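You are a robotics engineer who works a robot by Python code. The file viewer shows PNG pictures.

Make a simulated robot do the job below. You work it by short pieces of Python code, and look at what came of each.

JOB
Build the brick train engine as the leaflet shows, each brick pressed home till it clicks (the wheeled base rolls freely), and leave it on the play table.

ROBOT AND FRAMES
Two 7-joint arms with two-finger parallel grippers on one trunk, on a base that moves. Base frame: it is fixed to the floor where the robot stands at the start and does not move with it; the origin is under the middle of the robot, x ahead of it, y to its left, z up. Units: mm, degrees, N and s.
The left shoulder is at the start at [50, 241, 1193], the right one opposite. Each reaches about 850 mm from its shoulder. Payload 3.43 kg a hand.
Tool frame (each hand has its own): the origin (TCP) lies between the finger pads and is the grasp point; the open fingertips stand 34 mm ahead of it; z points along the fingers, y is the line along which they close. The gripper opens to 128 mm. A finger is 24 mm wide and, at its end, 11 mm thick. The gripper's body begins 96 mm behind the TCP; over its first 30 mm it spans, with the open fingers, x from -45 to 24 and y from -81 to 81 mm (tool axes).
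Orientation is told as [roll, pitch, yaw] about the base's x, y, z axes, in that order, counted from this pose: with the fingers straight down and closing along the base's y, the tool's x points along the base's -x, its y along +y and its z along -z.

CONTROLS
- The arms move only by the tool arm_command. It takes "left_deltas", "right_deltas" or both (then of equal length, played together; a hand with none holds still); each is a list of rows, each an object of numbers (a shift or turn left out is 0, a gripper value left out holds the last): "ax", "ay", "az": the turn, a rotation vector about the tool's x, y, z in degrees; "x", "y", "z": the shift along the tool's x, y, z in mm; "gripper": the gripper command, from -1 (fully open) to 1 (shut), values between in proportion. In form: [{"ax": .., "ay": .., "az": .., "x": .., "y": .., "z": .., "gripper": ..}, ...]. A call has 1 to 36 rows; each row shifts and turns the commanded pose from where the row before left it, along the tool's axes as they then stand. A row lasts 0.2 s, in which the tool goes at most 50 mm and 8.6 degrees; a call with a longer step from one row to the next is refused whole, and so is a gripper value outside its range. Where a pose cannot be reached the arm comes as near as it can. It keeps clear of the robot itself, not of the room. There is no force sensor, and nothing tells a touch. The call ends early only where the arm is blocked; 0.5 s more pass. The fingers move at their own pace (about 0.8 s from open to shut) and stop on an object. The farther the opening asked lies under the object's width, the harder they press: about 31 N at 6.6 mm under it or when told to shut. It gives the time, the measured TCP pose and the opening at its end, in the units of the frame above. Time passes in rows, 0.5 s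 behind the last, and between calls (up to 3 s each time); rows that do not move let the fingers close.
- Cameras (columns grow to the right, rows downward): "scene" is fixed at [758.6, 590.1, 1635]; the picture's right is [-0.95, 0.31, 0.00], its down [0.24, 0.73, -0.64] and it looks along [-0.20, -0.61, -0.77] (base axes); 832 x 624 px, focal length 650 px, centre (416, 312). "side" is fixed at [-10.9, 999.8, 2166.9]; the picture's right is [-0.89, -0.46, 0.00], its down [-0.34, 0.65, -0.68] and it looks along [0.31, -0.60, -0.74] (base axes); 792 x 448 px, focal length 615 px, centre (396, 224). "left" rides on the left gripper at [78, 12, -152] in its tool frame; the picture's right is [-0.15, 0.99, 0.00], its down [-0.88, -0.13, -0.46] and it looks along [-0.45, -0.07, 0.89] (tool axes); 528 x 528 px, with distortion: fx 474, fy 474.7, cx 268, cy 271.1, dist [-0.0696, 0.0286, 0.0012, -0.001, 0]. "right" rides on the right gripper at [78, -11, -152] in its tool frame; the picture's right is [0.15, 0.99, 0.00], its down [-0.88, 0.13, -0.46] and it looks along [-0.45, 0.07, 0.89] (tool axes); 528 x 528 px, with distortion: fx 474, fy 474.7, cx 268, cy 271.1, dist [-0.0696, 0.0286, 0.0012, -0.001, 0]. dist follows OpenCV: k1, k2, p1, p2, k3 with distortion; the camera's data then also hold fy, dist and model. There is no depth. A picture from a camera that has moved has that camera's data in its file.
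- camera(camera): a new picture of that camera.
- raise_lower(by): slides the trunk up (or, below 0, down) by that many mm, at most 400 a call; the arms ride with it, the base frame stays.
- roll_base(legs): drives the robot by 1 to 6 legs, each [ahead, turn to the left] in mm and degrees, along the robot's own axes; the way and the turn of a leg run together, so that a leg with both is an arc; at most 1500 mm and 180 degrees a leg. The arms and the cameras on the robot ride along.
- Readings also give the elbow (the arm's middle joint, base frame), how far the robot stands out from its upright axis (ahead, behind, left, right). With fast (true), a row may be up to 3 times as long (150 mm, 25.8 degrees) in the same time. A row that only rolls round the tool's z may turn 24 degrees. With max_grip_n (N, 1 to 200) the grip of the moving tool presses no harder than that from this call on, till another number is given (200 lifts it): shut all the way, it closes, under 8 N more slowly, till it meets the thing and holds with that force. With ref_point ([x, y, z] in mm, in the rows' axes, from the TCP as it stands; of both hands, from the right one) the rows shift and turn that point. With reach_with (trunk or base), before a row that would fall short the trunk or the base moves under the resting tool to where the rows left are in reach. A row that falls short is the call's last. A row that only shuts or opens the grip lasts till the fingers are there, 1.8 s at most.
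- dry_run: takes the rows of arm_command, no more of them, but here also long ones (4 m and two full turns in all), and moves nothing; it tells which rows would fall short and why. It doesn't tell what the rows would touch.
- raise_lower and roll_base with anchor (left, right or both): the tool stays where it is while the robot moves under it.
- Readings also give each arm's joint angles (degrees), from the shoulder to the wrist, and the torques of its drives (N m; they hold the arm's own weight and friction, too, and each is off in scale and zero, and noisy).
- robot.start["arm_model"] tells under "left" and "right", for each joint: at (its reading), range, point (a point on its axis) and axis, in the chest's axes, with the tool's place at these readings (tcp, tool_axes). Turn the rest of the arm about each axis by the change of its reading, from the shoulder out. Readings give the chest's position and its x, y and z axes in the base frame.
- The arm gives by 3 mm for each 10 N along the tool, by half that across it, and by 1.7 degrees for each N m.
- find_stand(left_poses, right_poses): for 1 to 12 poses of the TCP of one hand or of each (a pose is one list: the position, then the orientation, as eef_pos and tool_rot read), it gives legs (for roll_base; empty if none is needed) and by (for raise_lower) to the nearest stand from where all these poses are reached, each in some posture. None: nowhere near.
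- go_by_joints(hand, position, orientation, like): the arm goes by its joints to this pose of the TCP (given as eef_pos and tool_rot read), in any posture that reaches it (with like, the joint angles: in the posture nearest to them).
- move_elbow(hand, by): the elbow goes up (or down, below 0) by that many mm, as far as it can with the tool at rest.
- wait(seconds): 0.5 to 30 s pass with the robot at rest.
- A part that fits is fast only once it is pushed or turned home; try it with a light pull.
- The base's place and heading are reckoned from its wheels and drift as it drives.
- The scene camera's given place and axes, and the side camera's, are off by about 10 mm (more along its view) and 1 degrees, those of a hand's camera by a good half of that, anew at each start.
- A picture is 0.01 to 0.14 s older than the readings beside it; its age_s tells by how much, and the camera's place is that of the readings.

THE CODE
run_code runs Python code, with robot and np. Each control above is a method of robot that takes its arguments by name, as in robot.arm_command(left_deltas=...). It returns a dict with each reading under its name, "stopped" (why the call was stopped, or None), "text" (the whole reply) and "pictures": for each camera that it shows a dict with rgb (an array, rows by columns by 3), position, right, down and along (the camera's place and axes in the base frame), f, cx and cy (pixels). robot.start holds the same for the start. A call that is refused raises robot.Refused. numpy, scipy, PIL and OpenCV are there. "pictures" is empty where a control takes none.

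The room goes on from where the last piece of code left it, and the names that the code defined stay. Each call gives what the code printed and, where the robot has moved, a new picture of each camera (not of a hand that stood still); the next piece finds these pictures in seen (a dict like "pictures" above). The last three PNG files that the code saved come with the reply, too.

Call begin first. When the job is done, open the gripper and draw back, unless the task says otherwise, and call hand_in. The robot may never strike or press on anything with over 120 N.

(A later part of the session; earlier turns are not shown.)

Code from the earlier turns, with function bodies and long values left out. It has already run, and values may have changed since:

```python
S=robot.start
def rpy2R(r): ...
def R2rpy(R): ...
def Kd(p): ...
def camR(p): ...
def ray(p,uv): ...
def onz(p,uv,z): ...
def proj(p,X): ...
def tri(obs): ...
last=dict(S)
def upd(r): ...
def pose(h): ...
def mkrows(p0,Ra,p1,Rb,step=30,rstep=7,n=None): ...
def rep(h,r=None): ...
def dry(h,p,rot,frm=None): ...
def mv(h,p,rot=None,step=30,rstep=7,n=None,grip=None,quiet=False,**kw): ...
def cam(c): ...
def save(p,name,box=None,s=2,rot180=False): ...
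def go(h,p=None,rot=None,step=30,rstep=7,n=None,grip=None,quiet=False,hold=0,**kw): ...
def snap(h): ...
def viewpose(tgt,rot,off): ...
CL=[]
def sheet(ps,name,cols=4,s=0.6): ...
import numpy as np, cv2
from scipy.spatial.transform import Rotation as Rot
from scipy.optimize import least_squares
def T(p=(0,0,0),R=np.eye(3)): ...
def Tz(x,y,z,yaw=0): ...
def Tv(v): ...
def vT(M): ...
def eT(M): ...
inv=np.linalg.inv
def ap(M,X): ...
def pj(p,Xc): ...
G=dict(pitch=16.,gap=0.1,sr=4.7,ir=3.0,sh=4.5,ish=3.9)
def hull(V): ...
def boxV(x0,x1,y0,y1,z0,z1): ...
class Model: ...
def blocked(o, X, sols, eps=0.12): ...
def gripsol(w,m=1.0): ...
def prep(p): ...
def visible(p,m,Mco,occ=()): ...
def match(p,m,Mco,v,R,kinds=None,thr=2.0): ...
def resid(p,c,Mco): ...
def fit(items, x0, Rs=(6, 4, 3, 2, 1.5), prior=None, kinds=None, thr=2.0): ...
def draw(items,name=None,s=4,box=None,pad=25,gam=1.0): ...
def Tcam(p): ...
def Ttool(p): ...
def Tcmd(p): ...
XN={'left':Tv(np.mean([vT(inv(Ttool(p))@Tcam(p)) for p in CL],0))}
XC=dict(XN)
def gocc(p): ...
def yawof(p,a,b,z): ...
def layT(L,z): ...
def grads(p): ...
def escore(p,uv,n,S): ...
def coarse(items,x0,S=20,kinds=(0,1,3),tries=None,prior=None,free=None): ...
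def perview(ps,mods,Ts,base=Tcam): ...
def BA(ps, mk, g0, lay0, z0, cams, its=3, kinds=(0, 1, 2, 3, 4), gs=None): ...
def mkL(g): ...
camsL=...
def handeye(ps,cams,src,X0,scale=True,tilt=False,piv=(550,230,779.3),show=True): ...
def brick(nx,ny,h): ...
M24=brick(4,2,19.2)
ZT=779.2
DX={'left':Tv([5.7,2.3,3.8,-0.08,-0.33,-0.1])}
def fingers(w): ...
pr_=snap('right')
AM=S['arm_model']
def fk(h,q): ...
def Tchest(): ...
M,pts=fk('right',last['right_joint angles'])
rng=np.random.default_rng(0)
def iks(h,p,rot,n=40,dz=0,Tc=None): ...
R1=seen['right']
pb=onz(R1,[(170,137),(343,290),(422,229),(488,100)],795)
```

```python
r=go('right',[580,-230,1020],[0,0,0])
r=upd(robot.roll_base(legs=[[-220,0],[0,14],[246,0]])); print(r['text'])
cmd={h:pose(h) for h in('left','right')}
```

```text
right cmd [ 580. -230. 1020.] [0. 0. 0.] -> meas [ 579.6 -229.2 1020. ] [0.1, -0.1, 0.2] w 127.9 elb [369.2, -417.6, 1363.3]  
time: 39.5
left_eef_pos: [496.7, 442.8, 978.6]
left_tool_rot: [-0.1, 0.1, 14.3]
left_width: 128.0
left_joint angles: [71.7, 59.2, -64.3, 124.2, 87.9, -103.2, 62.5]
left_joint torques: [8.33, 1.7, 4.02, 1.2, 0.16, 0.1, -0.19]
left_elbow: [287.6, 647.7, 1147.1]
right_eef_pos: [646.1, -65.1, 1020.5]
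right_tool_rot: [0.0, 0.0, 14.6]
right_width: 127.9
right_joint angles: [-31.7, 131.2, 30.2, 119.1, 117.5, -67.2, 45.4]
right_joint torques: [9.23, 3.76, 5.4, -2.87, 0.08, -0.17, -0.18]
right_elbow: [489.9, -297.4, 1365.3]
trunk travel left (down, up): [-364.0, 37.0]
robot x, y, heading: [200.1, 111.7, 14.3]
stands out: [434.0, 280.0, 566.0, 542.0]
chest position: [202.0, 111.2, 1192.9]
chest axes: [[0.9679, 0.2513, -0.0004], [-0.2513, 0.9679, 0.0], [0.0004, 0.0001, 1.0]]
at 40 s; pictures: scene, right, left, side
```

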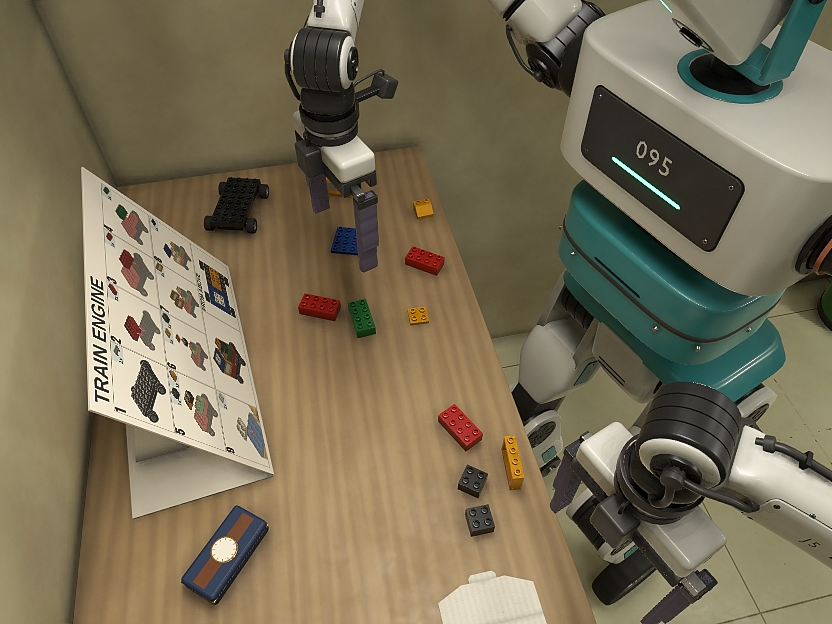

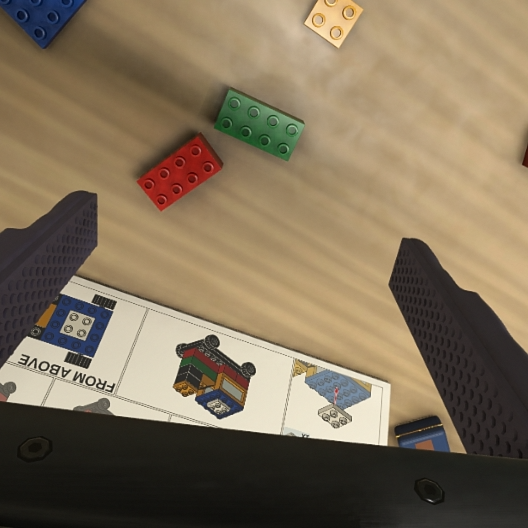

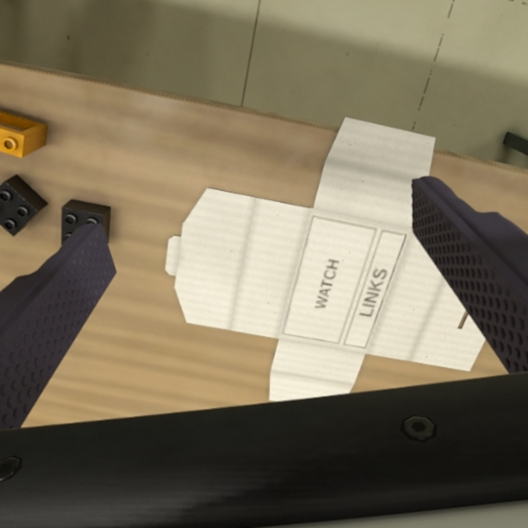

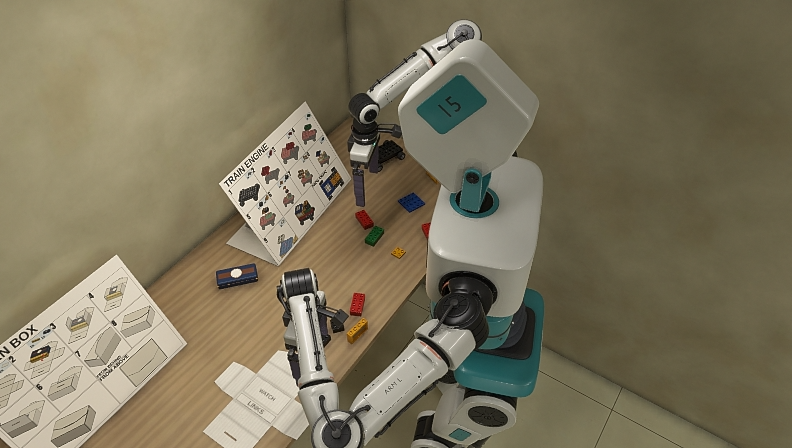

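```python
o=iks('right',[646,-65,1020],[0,0,14],n=30)
o=o[(o[:,1]<90)&(o[:,2]<0)&(o[:,4]>0)]
print(np.round(o))
q0=np.array(last['right_joint angles']);q1=o[np.argmin(np.abs(o[:,9]-1200))][:7]
for s in np.linspace(0,1,9):
    M,pts=fk('right',q0+(q1-q0)*s);print(round(s,2),ap(Tchest(),M[:3,3]),ap(Tchest(),pts[3]),ap(Tchest(),pts[5]))
```

```text
[[  70.   60.  -53.  119.   90. -111.   56.  534. -321. 1146.]
 [  69.   60.  -52.  119.   90. -112.   56.  534. -320. 1144.]
 [  98.   65.  -87.  119.   98.  -97.   55.  523. -336. 1215.]]
0.0 [ 645.69  -64.13 1019.92] [ 490.01 -297.36 1363.88] [ 645.79  -64.05 1255.92]
0.12 [ 655.78 -135.8  1040.45] [ 438.46 -342.5  1354.31] [ 643.49 -137.05 1276.13]
0.25 [ 648.64 -180.8  1041.31] [ 399.69 -377.73 1322.47] [ 633.65 -194.7  1276.42]
0.38 [ 638.24 -194.66 1027.4 ] [ 380.94 -400.31 1277.46] [ 626.82 -228.2  1260.72]
0.5 [ 632.05 -180.68 1009.57] [ 384.93 -409.02 1230.81] [ 628.76 -233.45 1239.57]
0.62 [ 630.88 -148.56  997.38] [ 409.31 -404.37 1194.09] [ 638.23 -211.96 1224.59]
0.75 [ 632.77 -111.07  995.12] [ 447.21 -388.41 1176.57] [ 648.71 -170.24 1223.03]
0.88 [ 637.21  -80.31 1002.74] [ 488.73 -364.3  1183.39] [ 652.82 -117.83 1235.21]
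1.0 [ 646.31  -64.99 1019.92] [ 523.   -335.7  1214.72] [ 646.86  -64.92 1255.92]
at 40 s; pictures: none, as the robot has not moved
```

```python
r=upd(robot.go_by_joints(hand='right',position=[646,-65,1020],orientation=[0,0,14],like=[float(a) for a in q1]))
print(r['stopped'],last['right_joint angles'],last['right_elbow'],last['right_eef_pos'],last['right_tool_rot'])
cmd['right']=(np.array([646,-65,1020.]),rpy2R([0,0,14]))
tgt=np.array([645,-95,790.])
CR=[]
for rot,off in [([0,0,0],[-20,0,150]),([0,0,0],[-10,0,80]),([0,0,35],[-20,0,85]),([0,0,75],[-10,0,95]),([0,-18,40],[-10,10,95]),([15,0,0],[-20,-10,95]),([0,12,0],[-20,0,100]),([-15,0,-20],[0,10,95]),([0,0,-45],[-15,0,85]),([0,0,-80],[-15,0,100]),([0,-20,-40],[-20,0,110]),([0,-25,0],[-15,0,90]),([0,0,10],[0,0,110]),([0,0,20],[-20,0,180])]:
    r=go('right',viewpose(tgt,rot,off),rot,hold=2)
    if np.linalg.norm(pose('right')[0]-cmd['right'][0])>6: break
    CR.append(snap('right'))
sheet(CR,'a.png')
```

```text
None [92.1, 64.6, -80.6, 119.0, 96.2, -99.3, 55.8] [524.8, -331.9, 1204.6] [647.4, -64.3, 1019.1] [0.0, -0.2, 13.8]
right cmd [625. -95. 940.] [0. 0. 0.] -> meas [623.8 -94.3 939.3] [-0.1, -0.1, 0.1] w 127.9 elb [487.5, -362.7, 1180.1]  
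right cmd [635. -95. 870.] [0. 0. 0.] -> meas [634.1 -93.9 869.9] [-0.1, 0.0, 0.2] w 127.9 elb [497.5, -354.7, 1163.2]  
right cmd [ 628.62 -106.47  875.  ] [ 0.  0. 35.] -> meas [ 627.5 -106.2  874.7] [0.1, -0.3, 35.2] w 127.9 elb [484.7, -364.8, 1167.0]  
right cmd [ 642.41 -104.66  885.  ] [ 0.  0. 75.] -> meas [ 641.6 -104.3  884.6] [0.2, -0.2, 75.0] w 127.9 elb [493.2, -360.7, 1171.8]  
right cmd [ 621.65 -127.64  877.26] [  0. -18.  40.] -> meas [ 623.3 -127.   877.9] [0.0, -18.1, 39.8] w 127.9 elb [396.8, -409.4, 1184.3]  
right cmd [ 625.   -109.93  884.35] [15.  0.  0.] -> meas [ 624.4 -109.7  885. ] [15.1, 0.0, -0.2] w 127.9 elb [432.5, -396.4, 1176.1]  
right cmd [646.23 -95.   891.97] [ 0. 12.  0.] -> meas [646.5 -96.1 892.5] [-0.1, 12.0, -0.1] w 127.9 elb [522.3, -335.8, 1170.5]  
right cmd [650.11 -80.97 884.35] [-15.   0. -20.] -> meas [650.6 -82.  885.3] [-14.9, 0.1, -19.9] w 127.9 elb [555.6, -295.9, 1166.6]  
right cmd [634.39 -84.39 875.  ] [  0.   0. -45.] -> meas [635.1 -84.8 876.2] [-0.1, 0.0, -44.9] w 127.9 elb [504.0, -351.8, 1161.2]  
right cmd [642.4  -80.23 890.  ] [  0.   0. -80.] -> meas [642.  -80.9 890.8] [-0.1, 0.0, -80.0] w 127.9 elb [510.2, -350.2, 1169.9]  
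right cmd [601.78 -58.74 886.53] [  0. -20. -40.] -> meas [602.1 -59.2 886.9] [0.0, -19.8, -39.7] w 127.9 elb [550.1, -305.3, 1157.8]  
right cmd [593.37 -95.   865.23] [  0. -25.   0.] -> meas [596.5 -81.7 873.9] [0.7, -23.1, -15.7] w 127.9 elb [505.9, -350.5, 1163.0]
at 62 s; pictures: scene, right, side, a.png
```

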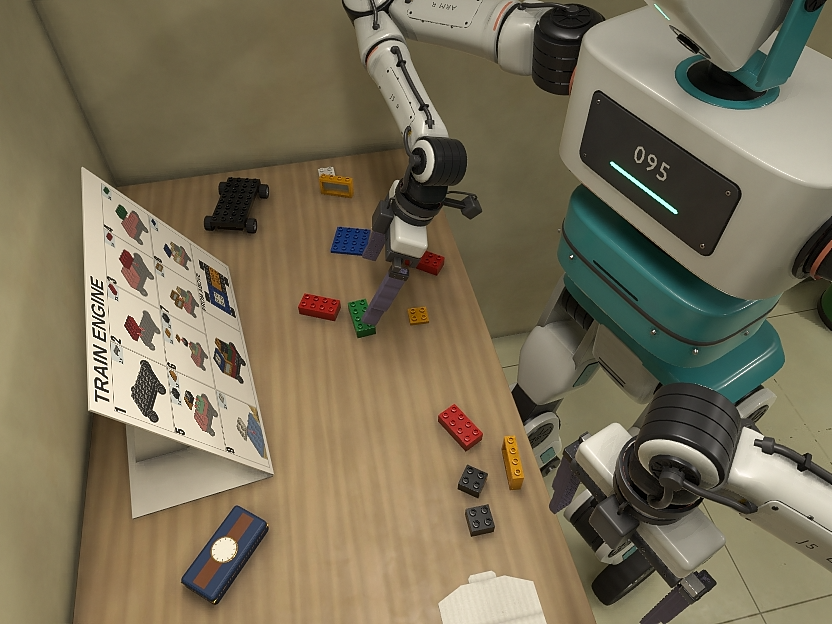

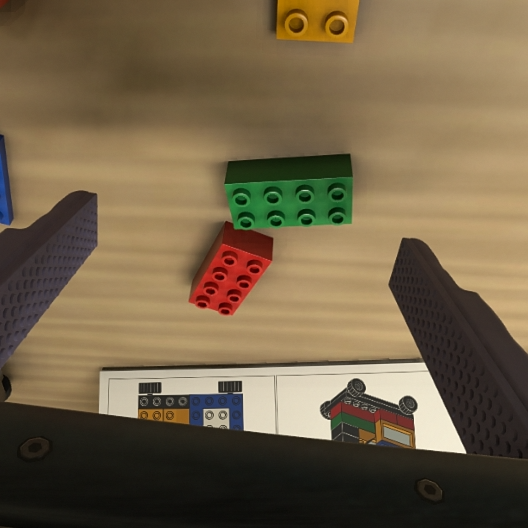

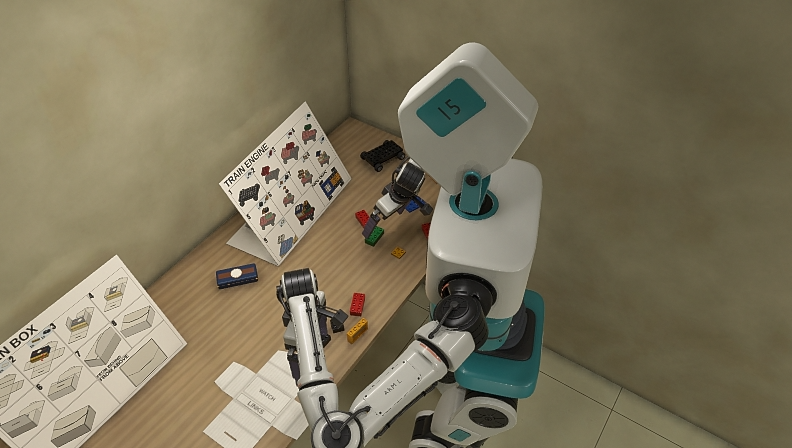

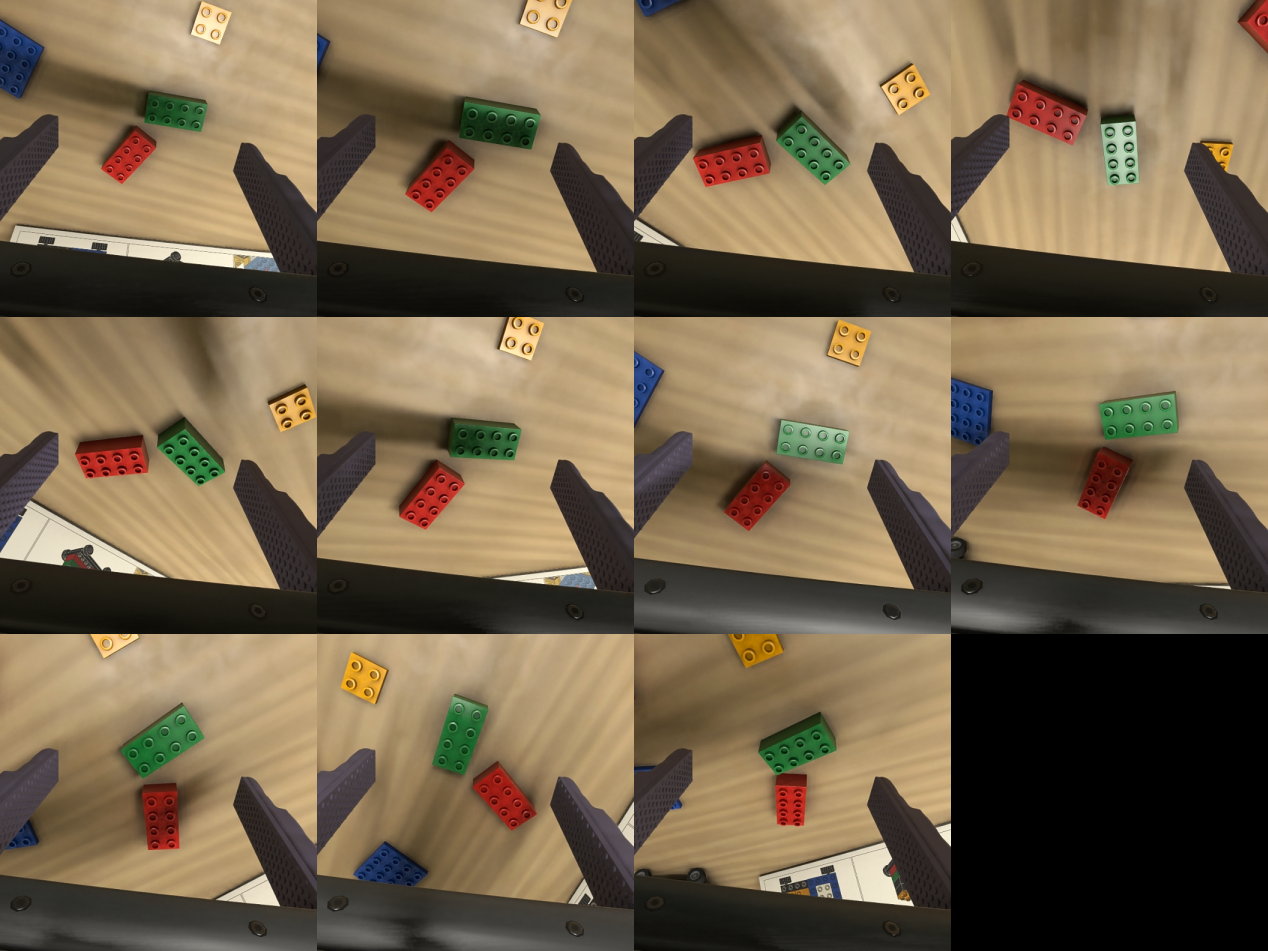

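```python
print(r['text']); print([k for k in r])
cmd['right']=pose('right')
XN['right']=Tv(np.mean([vT(inv(Ttool(p))@Tcam(p)) for p in CR],0));XC['right']=XN['right'].copy();print(XN['right'])
HP=6.4
MP22=brick(2,2,HP);MP44=brick(4,4,HP)
p=CR[0];modsR=[M24,M24,MP22,MP44];layR=[]
def find(p,m,g,z=None,yaws=(0,),S=20,Tc=None,freez=False,occ=(),kinds=(0,1,3)):
    z=ZT if z is None else z;Tc=TC(p) if Tc is None else Tc;Ci=inv(Tc)
    its=[(p,m,lambda x:Ci@Tz(x[0],x[1],z+x[3],x[2]),[gocc(p)]+list(occ))]
    pr=lambda x:x[3:]*(0.1 if freez else 1.0)
    x,s=coarse(its,np.r_[g,0],S=S,tries=[np.array([0,0,a,0]) for a in yaws],free=[0,1],kinds=kinds)
    x,i=fit(its,x,Rs=(4,3,2,1.5),kinds=list(kinds),prior=pr);x[3]+=z;i['s']=s
    return x,i
for m,uv,yw,h in zip(modsR,[(293,187),(214,260),(352,37),(20,97)],[90,30,0,0],[19,19,6,6]):
    g=onz(p,uv,ZT+h)
    x,i=find(p,m,[g[0],g[1],yw],yaws=np.arange(-45,46,3),Tc=Tcam(p),freez=True,S=14);print(x,i['s'],i['med'],i['inl']);layR.append(x)
draw([(p,m,inv(Tcam(p))@Tz(x[0],x[1],x[3],x[2]),[gocc(p)]) for m,x in zip(modsR,layR)],'a.png',s=3);
```

```text
time: 62.3
left_eef_pos: [497.6, 443.3, 976.9]
left_tool_rot: [-0.1, 0.1, 14.3]
left_width: 128.0
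left_joint angles: [72.2, 59.1, -63.8, 124.1, 88.6, -104.0, 62.6]
left_joint torques: [8.13, 1.36, 4.05, 0.77, 0.05, 0.15, -0.17]
left_elbow: [288.1, 647.0, 1141.9]
right_eef_pos: [596.5, -81.7, 873.9]
right_tool_rot: [0.7, -23.1, -15.7]
right_width: 127.9
right_joint angles: [83.0, 68.4, -109.4, 144.2, 45.0, -85.1, 112.5]
right_joint torques: [6.38, 0.04, 5.01, 2.09, -0.32, -0.29, -0.1]
right_elbow: [505.9, -350.5, 1163.0]
right hand out of reach, approached as far as the arm can: row 4 (row 4: joint 4 at its end (1 is at the shoulder); short by 3.0 mm and 3.0 degrees)
right joints allow a turn about the tool's z of: [60.0, -300.0]
trunk travel left (down, up): [-361.0, 40.0]
robot x, y, heading: [201.0, 112.8, 14.6]
stands out: [416.0, 280.0, 565.0, 582.0]
chest position: [201.2, 109.9, 1186.9]
chest axes: [[0.9679, 0.2513, 0.0], [-0.2513, 0.9679, 0.0], [0.0, 0.0, 1.0]]
['stopped', 'text', 'time', 'left_eef_pos', 'left_tool_rot', 'left_width', 'left_joint angles', 'left_joint torques', 'left_elbow', 'right_eef_pos', 'right_tool_rot', 'right_width', 'right_joint angles', 'right_joint torques', 'right_elbow', 'right hand out of reach, approached as far as the arm can', "right joints allow a turn about the tool's z of", 'trunk travel left (down, up)', 'robot x, y, heading', 'stands out', 'chest position', 'chest axes', 'pictures']
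[[   0.15   -0.88   -0.45   78.42]
 [   0.99    0.13    0.07  -11.88]
 [   0.     -0.46    0.89 -150.8 ]
 [   0.      0.      0.      1.  ]]
[633.29 -77.28  88.7  779.51] 0.7242607654885406 0.10333859665375189 0.9966442953020134
[ 694.71 -124.27  -15.73  775.82] 0.30096224327487586 0.45785203187039464 0.43288590604026844
[541.36 -56.45  -9.18 776.  ] 0.7737156550447224 0.1308464840793969 0.7630057803468208
[ 602.6  -263.67  -25.9   779.61] 0.5881632654679607 0.10084600065843306 0.9922178988326849
at 62 s; pictures: a.png
```

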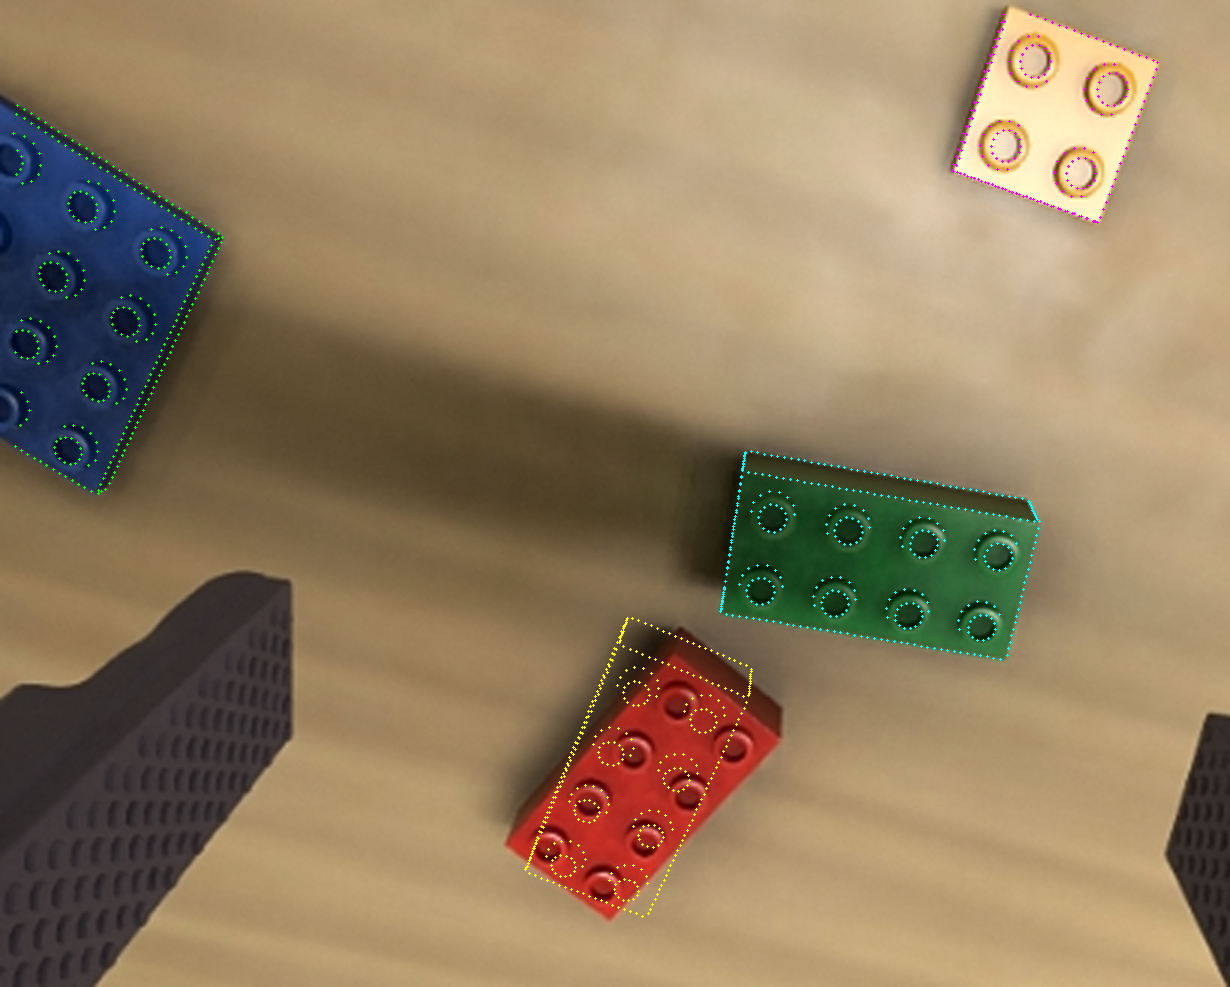

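```python
x,i=find(p,M24,[693,-121,-30],yaws=np.arange(-15,16,3),Tc=Tcam(p),freez=True,S=14);print(x,i['s'],i['inl']);layR[1]=x
TsR=[Tz(l[0],l[1],ZT,l[2]) for l in layR]
dvR=perview(CR,modsR,TsR)
def mkR(g):
    G.update(ir=g[0],ish=g[1],sr=g[2]);out=[]
    for nx,ny,h,gap in [(4,2,g[3],g[5]),(4,2,g[3],g[5]),(2,2,g[4],g[6]),(4,4,g[4],g[7])]:
        G['gap']=gap;out.append(brick(nx,ny,h))
    G['gap']=0.35
    return out
gR,layRR,camsR=BA(CR,mkR,[2.9,4.06,4.6,19.2,6.4,.35,.35,.35],[l[:3] for l in layR],ZT,[Tcam(p)@Tv(d) for p,d in zip(CR,dvR)],its=3)
print(layRR)
for nm,src in [('cam',lambda p:Tcam(p)@inv(XN['right'])),('tool',Ttool),('cmd',Tcmd)]:
    print(nm);x,r=handeye(CR,camsR,src,XN['right'],scale=False,piv=(630,-100,ZT))
```

```text
[ 694.03 -122.28  -32.85  779.43] 0.7596245767246443 0.9832214765100671
[-0.77  0.67  0.1   0.13  0.14  0.07] 0.76 0.12 0.94
[ 0.52  0.24  0.3   0.03 -0.01  0.18] 0.76 0.14 0.91
[-0.58 -1.21 -2.42  0.23  0.05  0.17] 0.72 0.18 0.91
[ 1.85 -6.56 -5.75  0.31  0.55  0.04] 0.56 0.19 0.8
[ 2.42 -1.58 -3.71  0.69 -0.19  0.09] 0.66 0.13 0.96
[ 0.57  0.93 -2.37  0.16 -0.2   0.21] 0.72 0.17 0.94
[-0.71  0.73 -1.33  0.2   0.22  0.16] 0.74 0.16 0.82
[1.11 2.7  2.42 0.13 0.12 0.14] 0.68 0.15 0.9
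[3.19 4.73 2.13 0.07 0.26 0.11] 0.69 0.14 0.9
[7.12 7.35 2.32 0.3  0.31 0.27] 0.62 0.15 0.96
[ 3.76  3.13  4.82  0.23 -0.04  0.02] 0.63 0.12 0.93
[ 2.96  4.09  4.55 19.29  6.41  0.33  0.34  0.24] 0.09829171968970576
[ 2.97  4.08  4.58 19.28  6.43  0.33  0.33  0.24] 0.09690962357394145
[ 2.97  4.08  4.58 19.27  6.44  0.33  0.33  0.24] 0.09674343001858912
[[ 633.08  -76.89   88.72]
 [ 693.97 -122.03  -32.77]
 [ 540.68  -56.74   -9.05]
 [ 602.54 -264.13  -25.81]]
cam
x [ 7.   -0.25 -2.65  0.25  0.31 -0.33 -3.17  7.25  0.71 -0.    0.    0.39  0.  ] 
sd [ 0.44  0.41  0.6   0.04  0.11  0.18  0.19  0.21  0.69 41.75 41.75  0.2  41.75] 
res sd [0.74 0.46 0.53 0.11 0.09 0.08]
tool
x [ 7.13 -0.34 -3.41  0.25  0.25 -0.22 -3.78  7.11  1.34  0.    0.    0.26  0.  ] 
sd [ 0.46  0.44  0.63  0.04  0.11  0.19  0.21  0.22  0.73 44.25 44.25  0.21 44.25] 
res sd [0.52 0.58 0.74 0.1  0.11 0.07]
cmd
x [ 7.22 -1.13 -1.2   0.21  0.28 -0.28 -3.28  7.31 -1.2   0.    0.    0.28  0.  ] 
sd [ 0.46  0.43  0.63  0.04  0.11  0.18  0.2   0.22  0.72 43.84 43.84  0.21 43.84] 
res sd [0.66 0.41 0.54 0.16 0.12 0.12]
at 62 s; pictures: none, as the robot has not moved
```

```python
DX['right']=Tv([7.07,-0.3,-2.9,0.25,0.28,-0.28]);XC['right']=XN['right']@DX['right']
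G.update(gap=0.33,ir=2.95,ish=4.07,sr=4.58)
M24=brick(4,2,19.2);M22=brick(2,2,19.2);MW=brick(4,1,38.4);MP22=brick(2,2,6.4);MP44=brick(4,4,6.4)
def TT(p):
    A=Ttool(p);B=Tcam(p)@inv(XN[p['hand']]);return A@Tv(0.5*vT(inv(A)@B))
def TC(p): return TT(p)@XC[p['hand']]
class Short(Exception): pass
def go(h,p=None,rot=None,step=30,rstep=7,n=None,grip=None,quiet=False,hold=0,tol=4,**kw):
    p0,Ra=cmd[h]
    R=Ra if rot is None else (rpy2R(rot) if np.ndim(rot)==1 else np.array(rot))
    p=p0 if p is None else np.array(p,float)
    rows=mkrows(p0,Ra,p,R,step,rstep,n)+[dict(x=0.) for i in range(hold)]
    if grip is not None: rows[0]['gripper']=float(grip)
    while rows:
        r=upd(robot.arm_command(**{h+'_deltas':rows[:36]},**kw)); rows=rows[36:]
        extra=[l for l in r['text'].split('\n') if l.split(':')[0] not in S and 'joints allow' not in l]
        if r['stopped'] or any('reach' in l for l in extra):
            cmd[h]=pose(h);raise Short(str(r['stopped'])+str(extra)+str(cmd[h][0]))
    cmd[h]=(p.copy(),R.copy())
    pm,Rm=pose(h); e=np.linalg.norm(pm-p); er=np.linalg.norm(Rot.from_matrix(Rm.T@R).as_rotvec(degrees=True))
    if not quiet or e>tol or er>2 or extra:
        print(h,'cmd',p,R2rpy(R),'-> meas',pm,last[h+'_tool_rot'],'w',last[h+'_width'],'elb',last[h+'_elbow'],extra or '')
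    return r
draw([(CR[7],fingers(128),inv(XC['right']),[])],'a.png',s=3,box=(0,130,528,400))
go('right',[640,-130,950],[0,0,0])
go('right',[660,-330,950],[0,0,0]);B0=snap('right')
print(last['right_joint angles'])
```

```text
right cmd [ 640. -130.  950.] [0. 0. 0.] -> meas [ 639.  -128.5  950.1] [0.3, 0.4, -0.4] w 127.9 elb [470.3, -378.5, 1200.0] 
right cmd [ 660. -330.  950.] [0. 0. 0.] -> meas [ 660.4 -328.5  949.2] [0.0, 0.2, -0.3] w 127.9 elb [376.2, -413.7, 1192.5] 
[93.2, 96.7, -93.8, 102.5, 89.6, -89.7, 20.7]
at 65 s; pictures: scene, right, side, a.png
```

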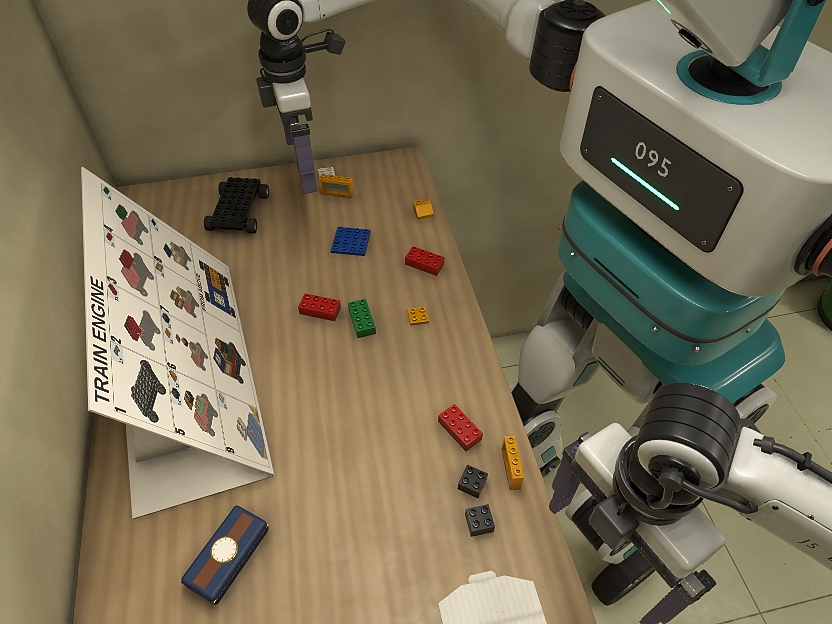

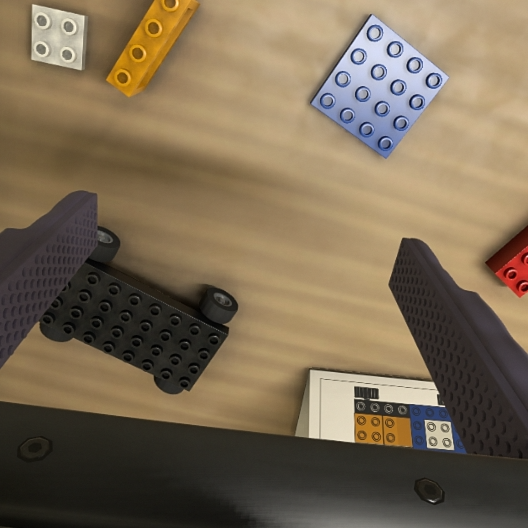

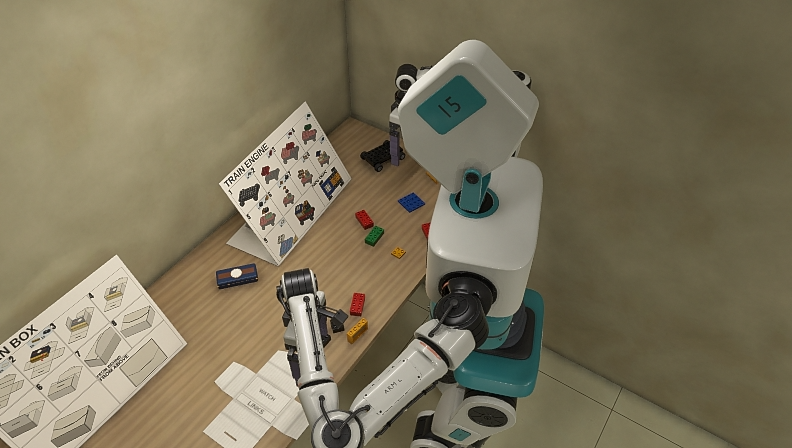

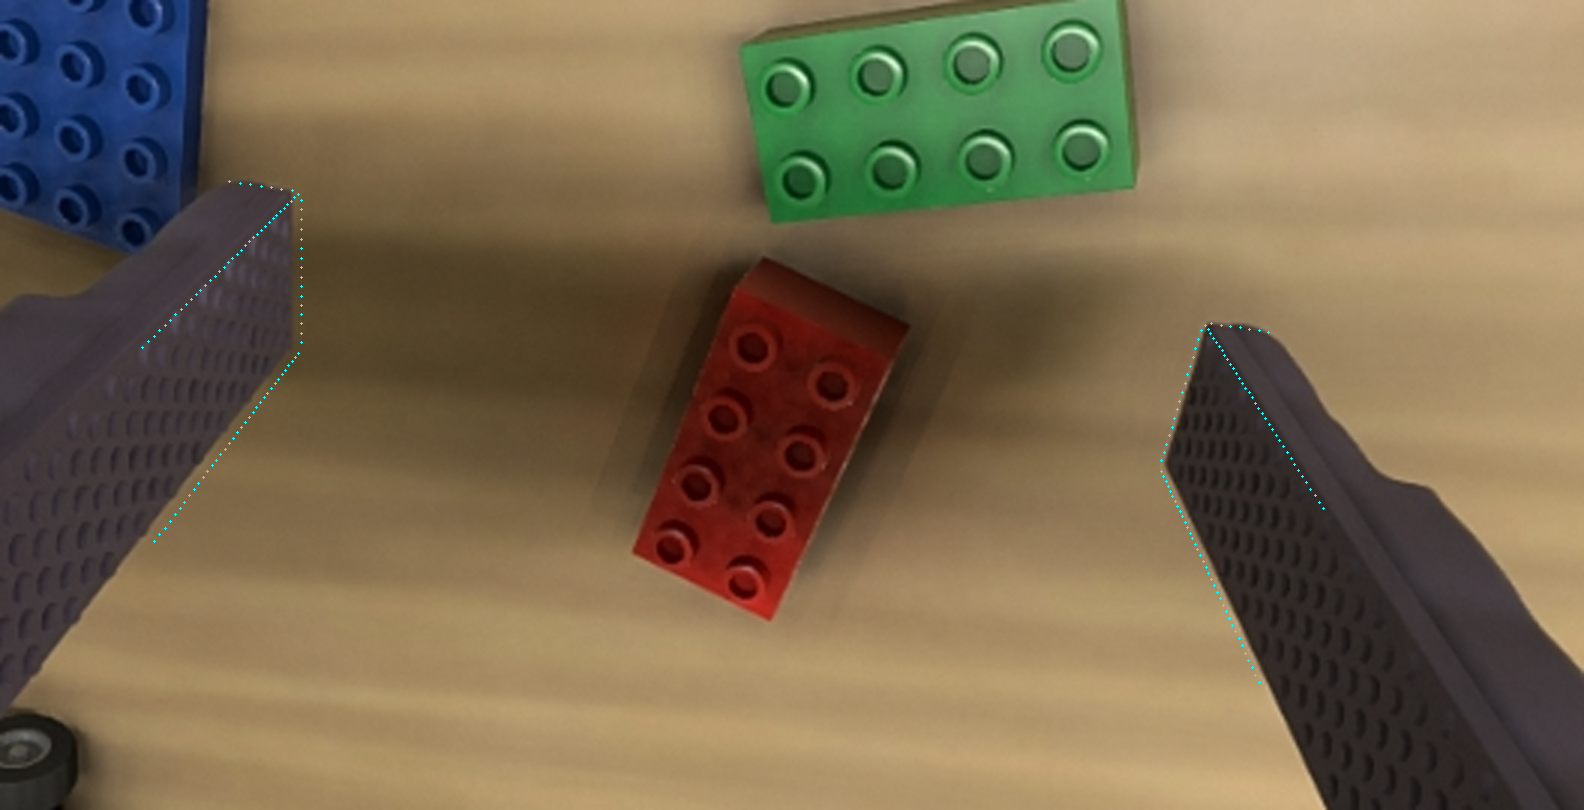

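```python
def onzc(p,uv,z):
    q=dict(p);M=TC(p);q['position']=M[:3,3];q['right'],q['down'],q['along']=M[:3,:3].T
    return onz(q,np.array(uv,float)+0.5,z)
c=onzc(B0,[(228,333),(188,391),(41,321),(88,262)],805);print(c,c.mean(0))
dry('right',[760,-400,900],[0,0,70],frm=cmd['right'])
dry('right',[785,-415,825],[0,0,70],frm=cmd['right'])
go('right',[745,-400,900],[0,0,0],hold=1);B1=snap('right');print(last['right_joint angles'])
save(B1,'a.png',box=(90,130,440,400),s=4)
```

```text
[[ 784.04 -332.79  805.  ]
 [ 844.91 -358.77  805.  ]
 [ 794.43 -473.58  805.  ]
 [ 739.36 -436.8   805.  ]] [ 790.69 -400.48  805.  ]
every row is in reach
every row is in reach
right cmd [ 745. -400.  900.] [0. 0. 0.] -> meas [ 743.9 -399.3  900.5] [-0.1, 0.3, -0.3] w 127.9 elb [451.9, -390.0, 1189.6] 
[86.2, 81.4, -97.4, 69.0, 93.4, -79.6, 2.3]
at 67 s; pictures: scene, right, side, a.png
```

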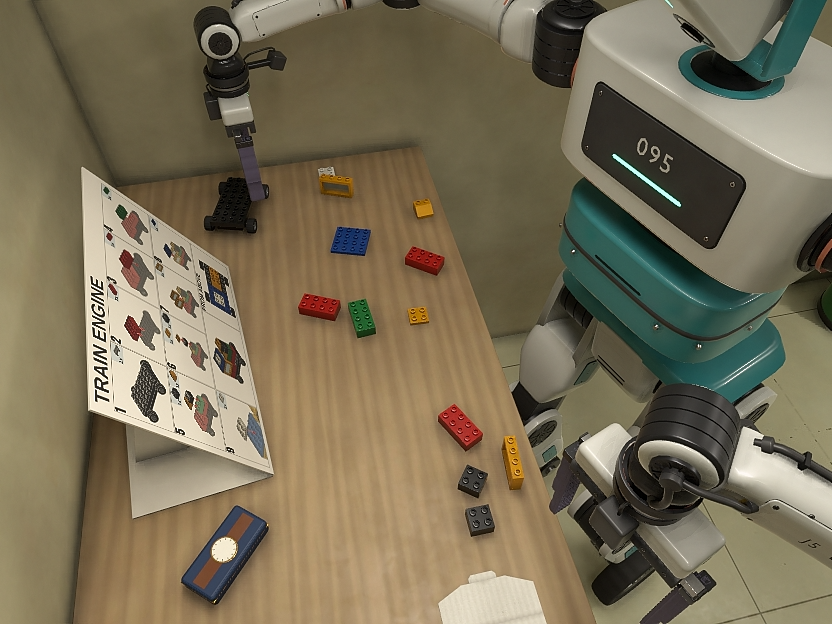

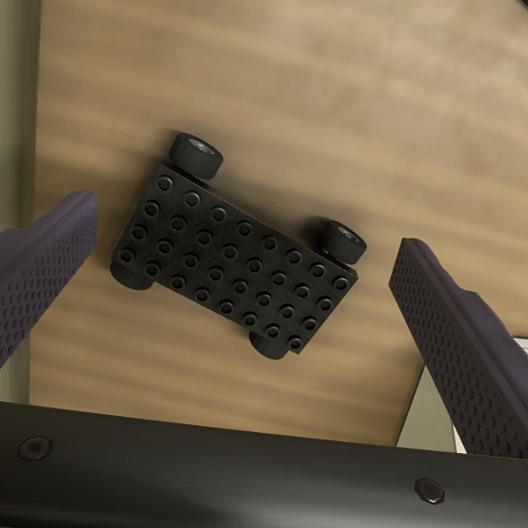

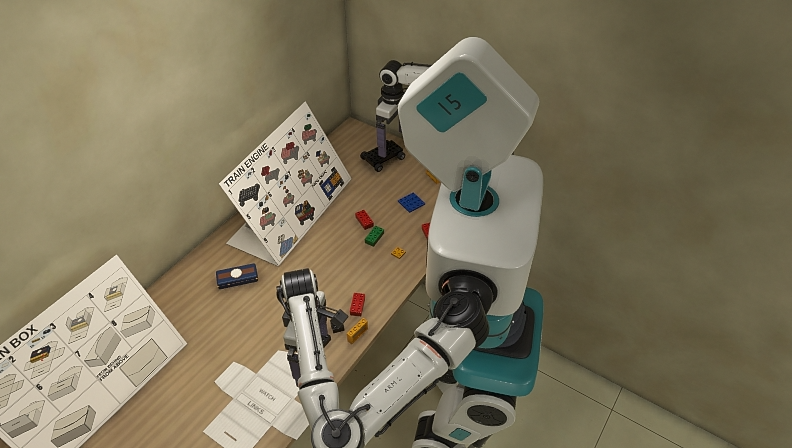

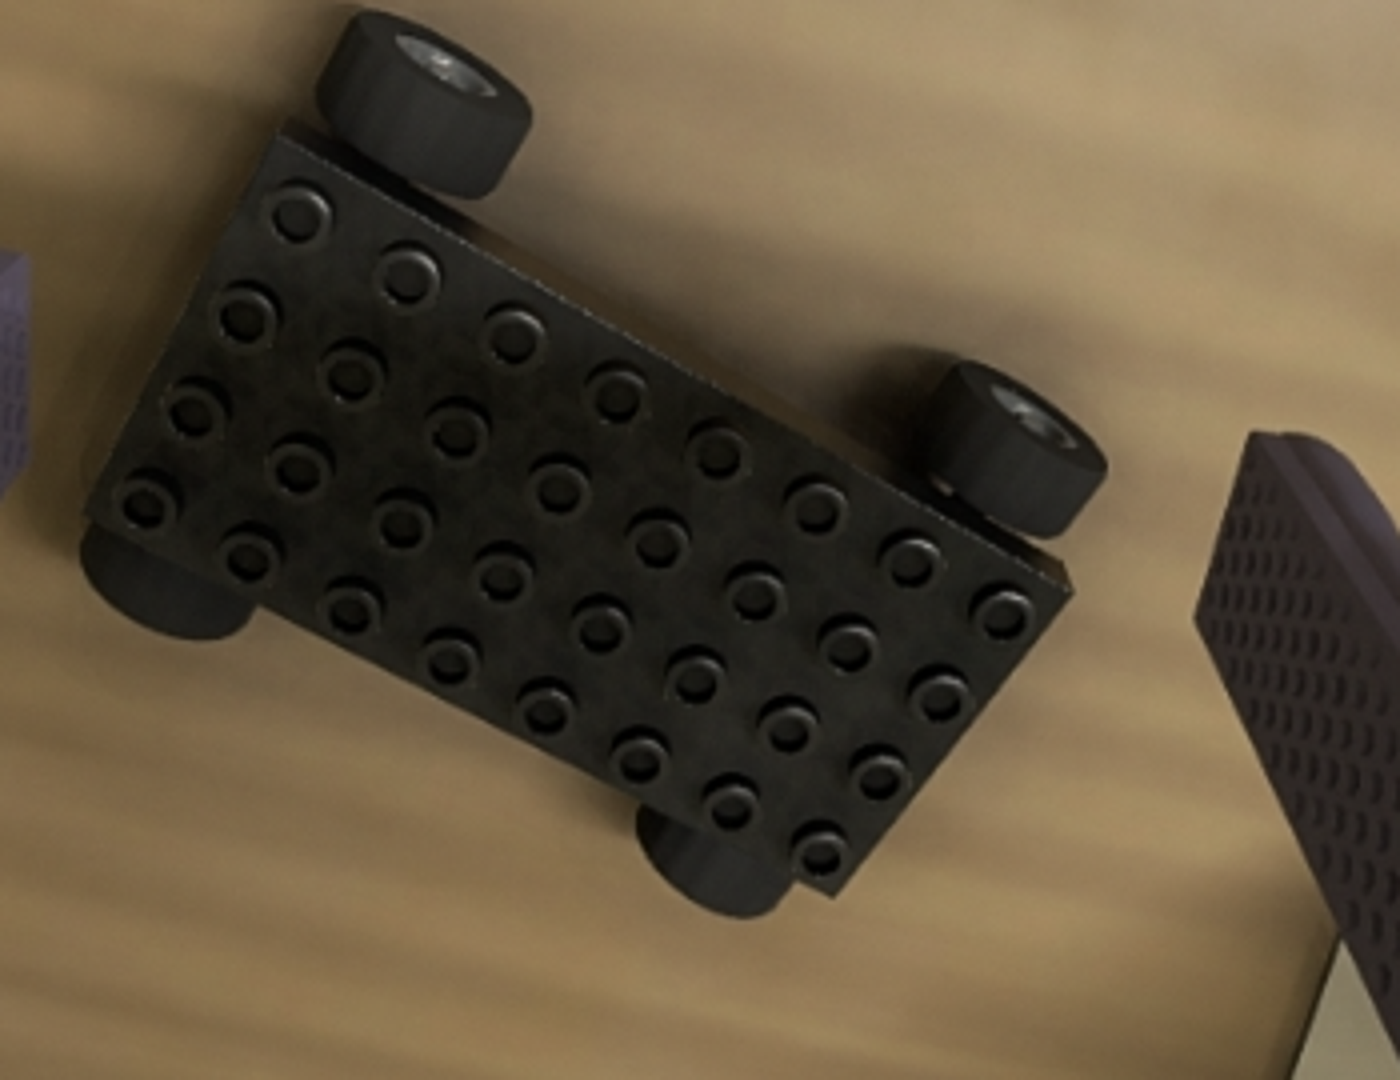

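```python
def deck():
    # origin: centre of the deck's top face
    m=Model();a=64-G['gap'];b=32-G['gap']
    m.box(-a,a,-b,b,-6.1,-0.3,bottom=False,vert=False)
    for i in range(8):
        for j in range(4): m.stud((i-3.5)*16,(j-1.5)*16,-0.3)
    return m
MD=deck()
for p in (B0,B1):
    c=onzc(B1,[(160,163),(358,278),(298,354),(111,259)],808).mean(0)
    x,i=find(p,MD,[c[0],c[1],67],z=808,yaws=np.arange(-8,9,2),freez=True,S=8);print(x,i['s'],i['med'],i['inl'],i['sd'])
xb=x
go('right',[xb[0]-5,xb[1]-10,895],[0,0,xb[2]],hold=1);B2=snap('right');print(last['right_joint angles'])
x,i=find(B2,MD,xb[:3],z=xb[3],yaws=np.arange(-2,3,1),freez=True,S=8);print(x,i['s'],i['med'],i['inl'],i['sd'])
draw([(B1,MD,inv(TC(B1))@Tz(xb[0],xb[1],xb[3],xb[2]),[gocc(B1)])],'a.png',gam=0.6,pad=40)
draw([(B2,MD,inv(TC(B2))@Tz(x[0],x[1],x[3],x[2]),[gocc(B2)])],'b.png',gam=0.6,pad=50);
```

```text
[ 784.73 -403.56   66.87  811.97] 0.637017190848243 0.15969908907079394 0.969335604770017 [0.21 0.06 0.07 0.28]
[ 785.51 -403.93   66.91  812.7 ] 0.5268055512900388 0.12681219252077058 0.9185714285714286 [0.07 0.03 0.04 0.12]
right cmd [ 780.51 -413.93  895.  ] [ 0.    0.   66.91] -> meas [ 780.  -413.   894.9] [0.1, 0.3, 66.6] w 127.9 elb [486.9, -365.1, 1181.6] 
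[81.9, 72.9, -92.6, 53.2, 94.1, -80.5, -72.0]
[ 784.04 -403.84   66.83  811.69] 0.6365643718272648 0.13486927689484116 0.8471428571428572 [0.03 0.05 0.03 0.12]
at 70 s; pictures: scene, right, side, a.png, b.png
```

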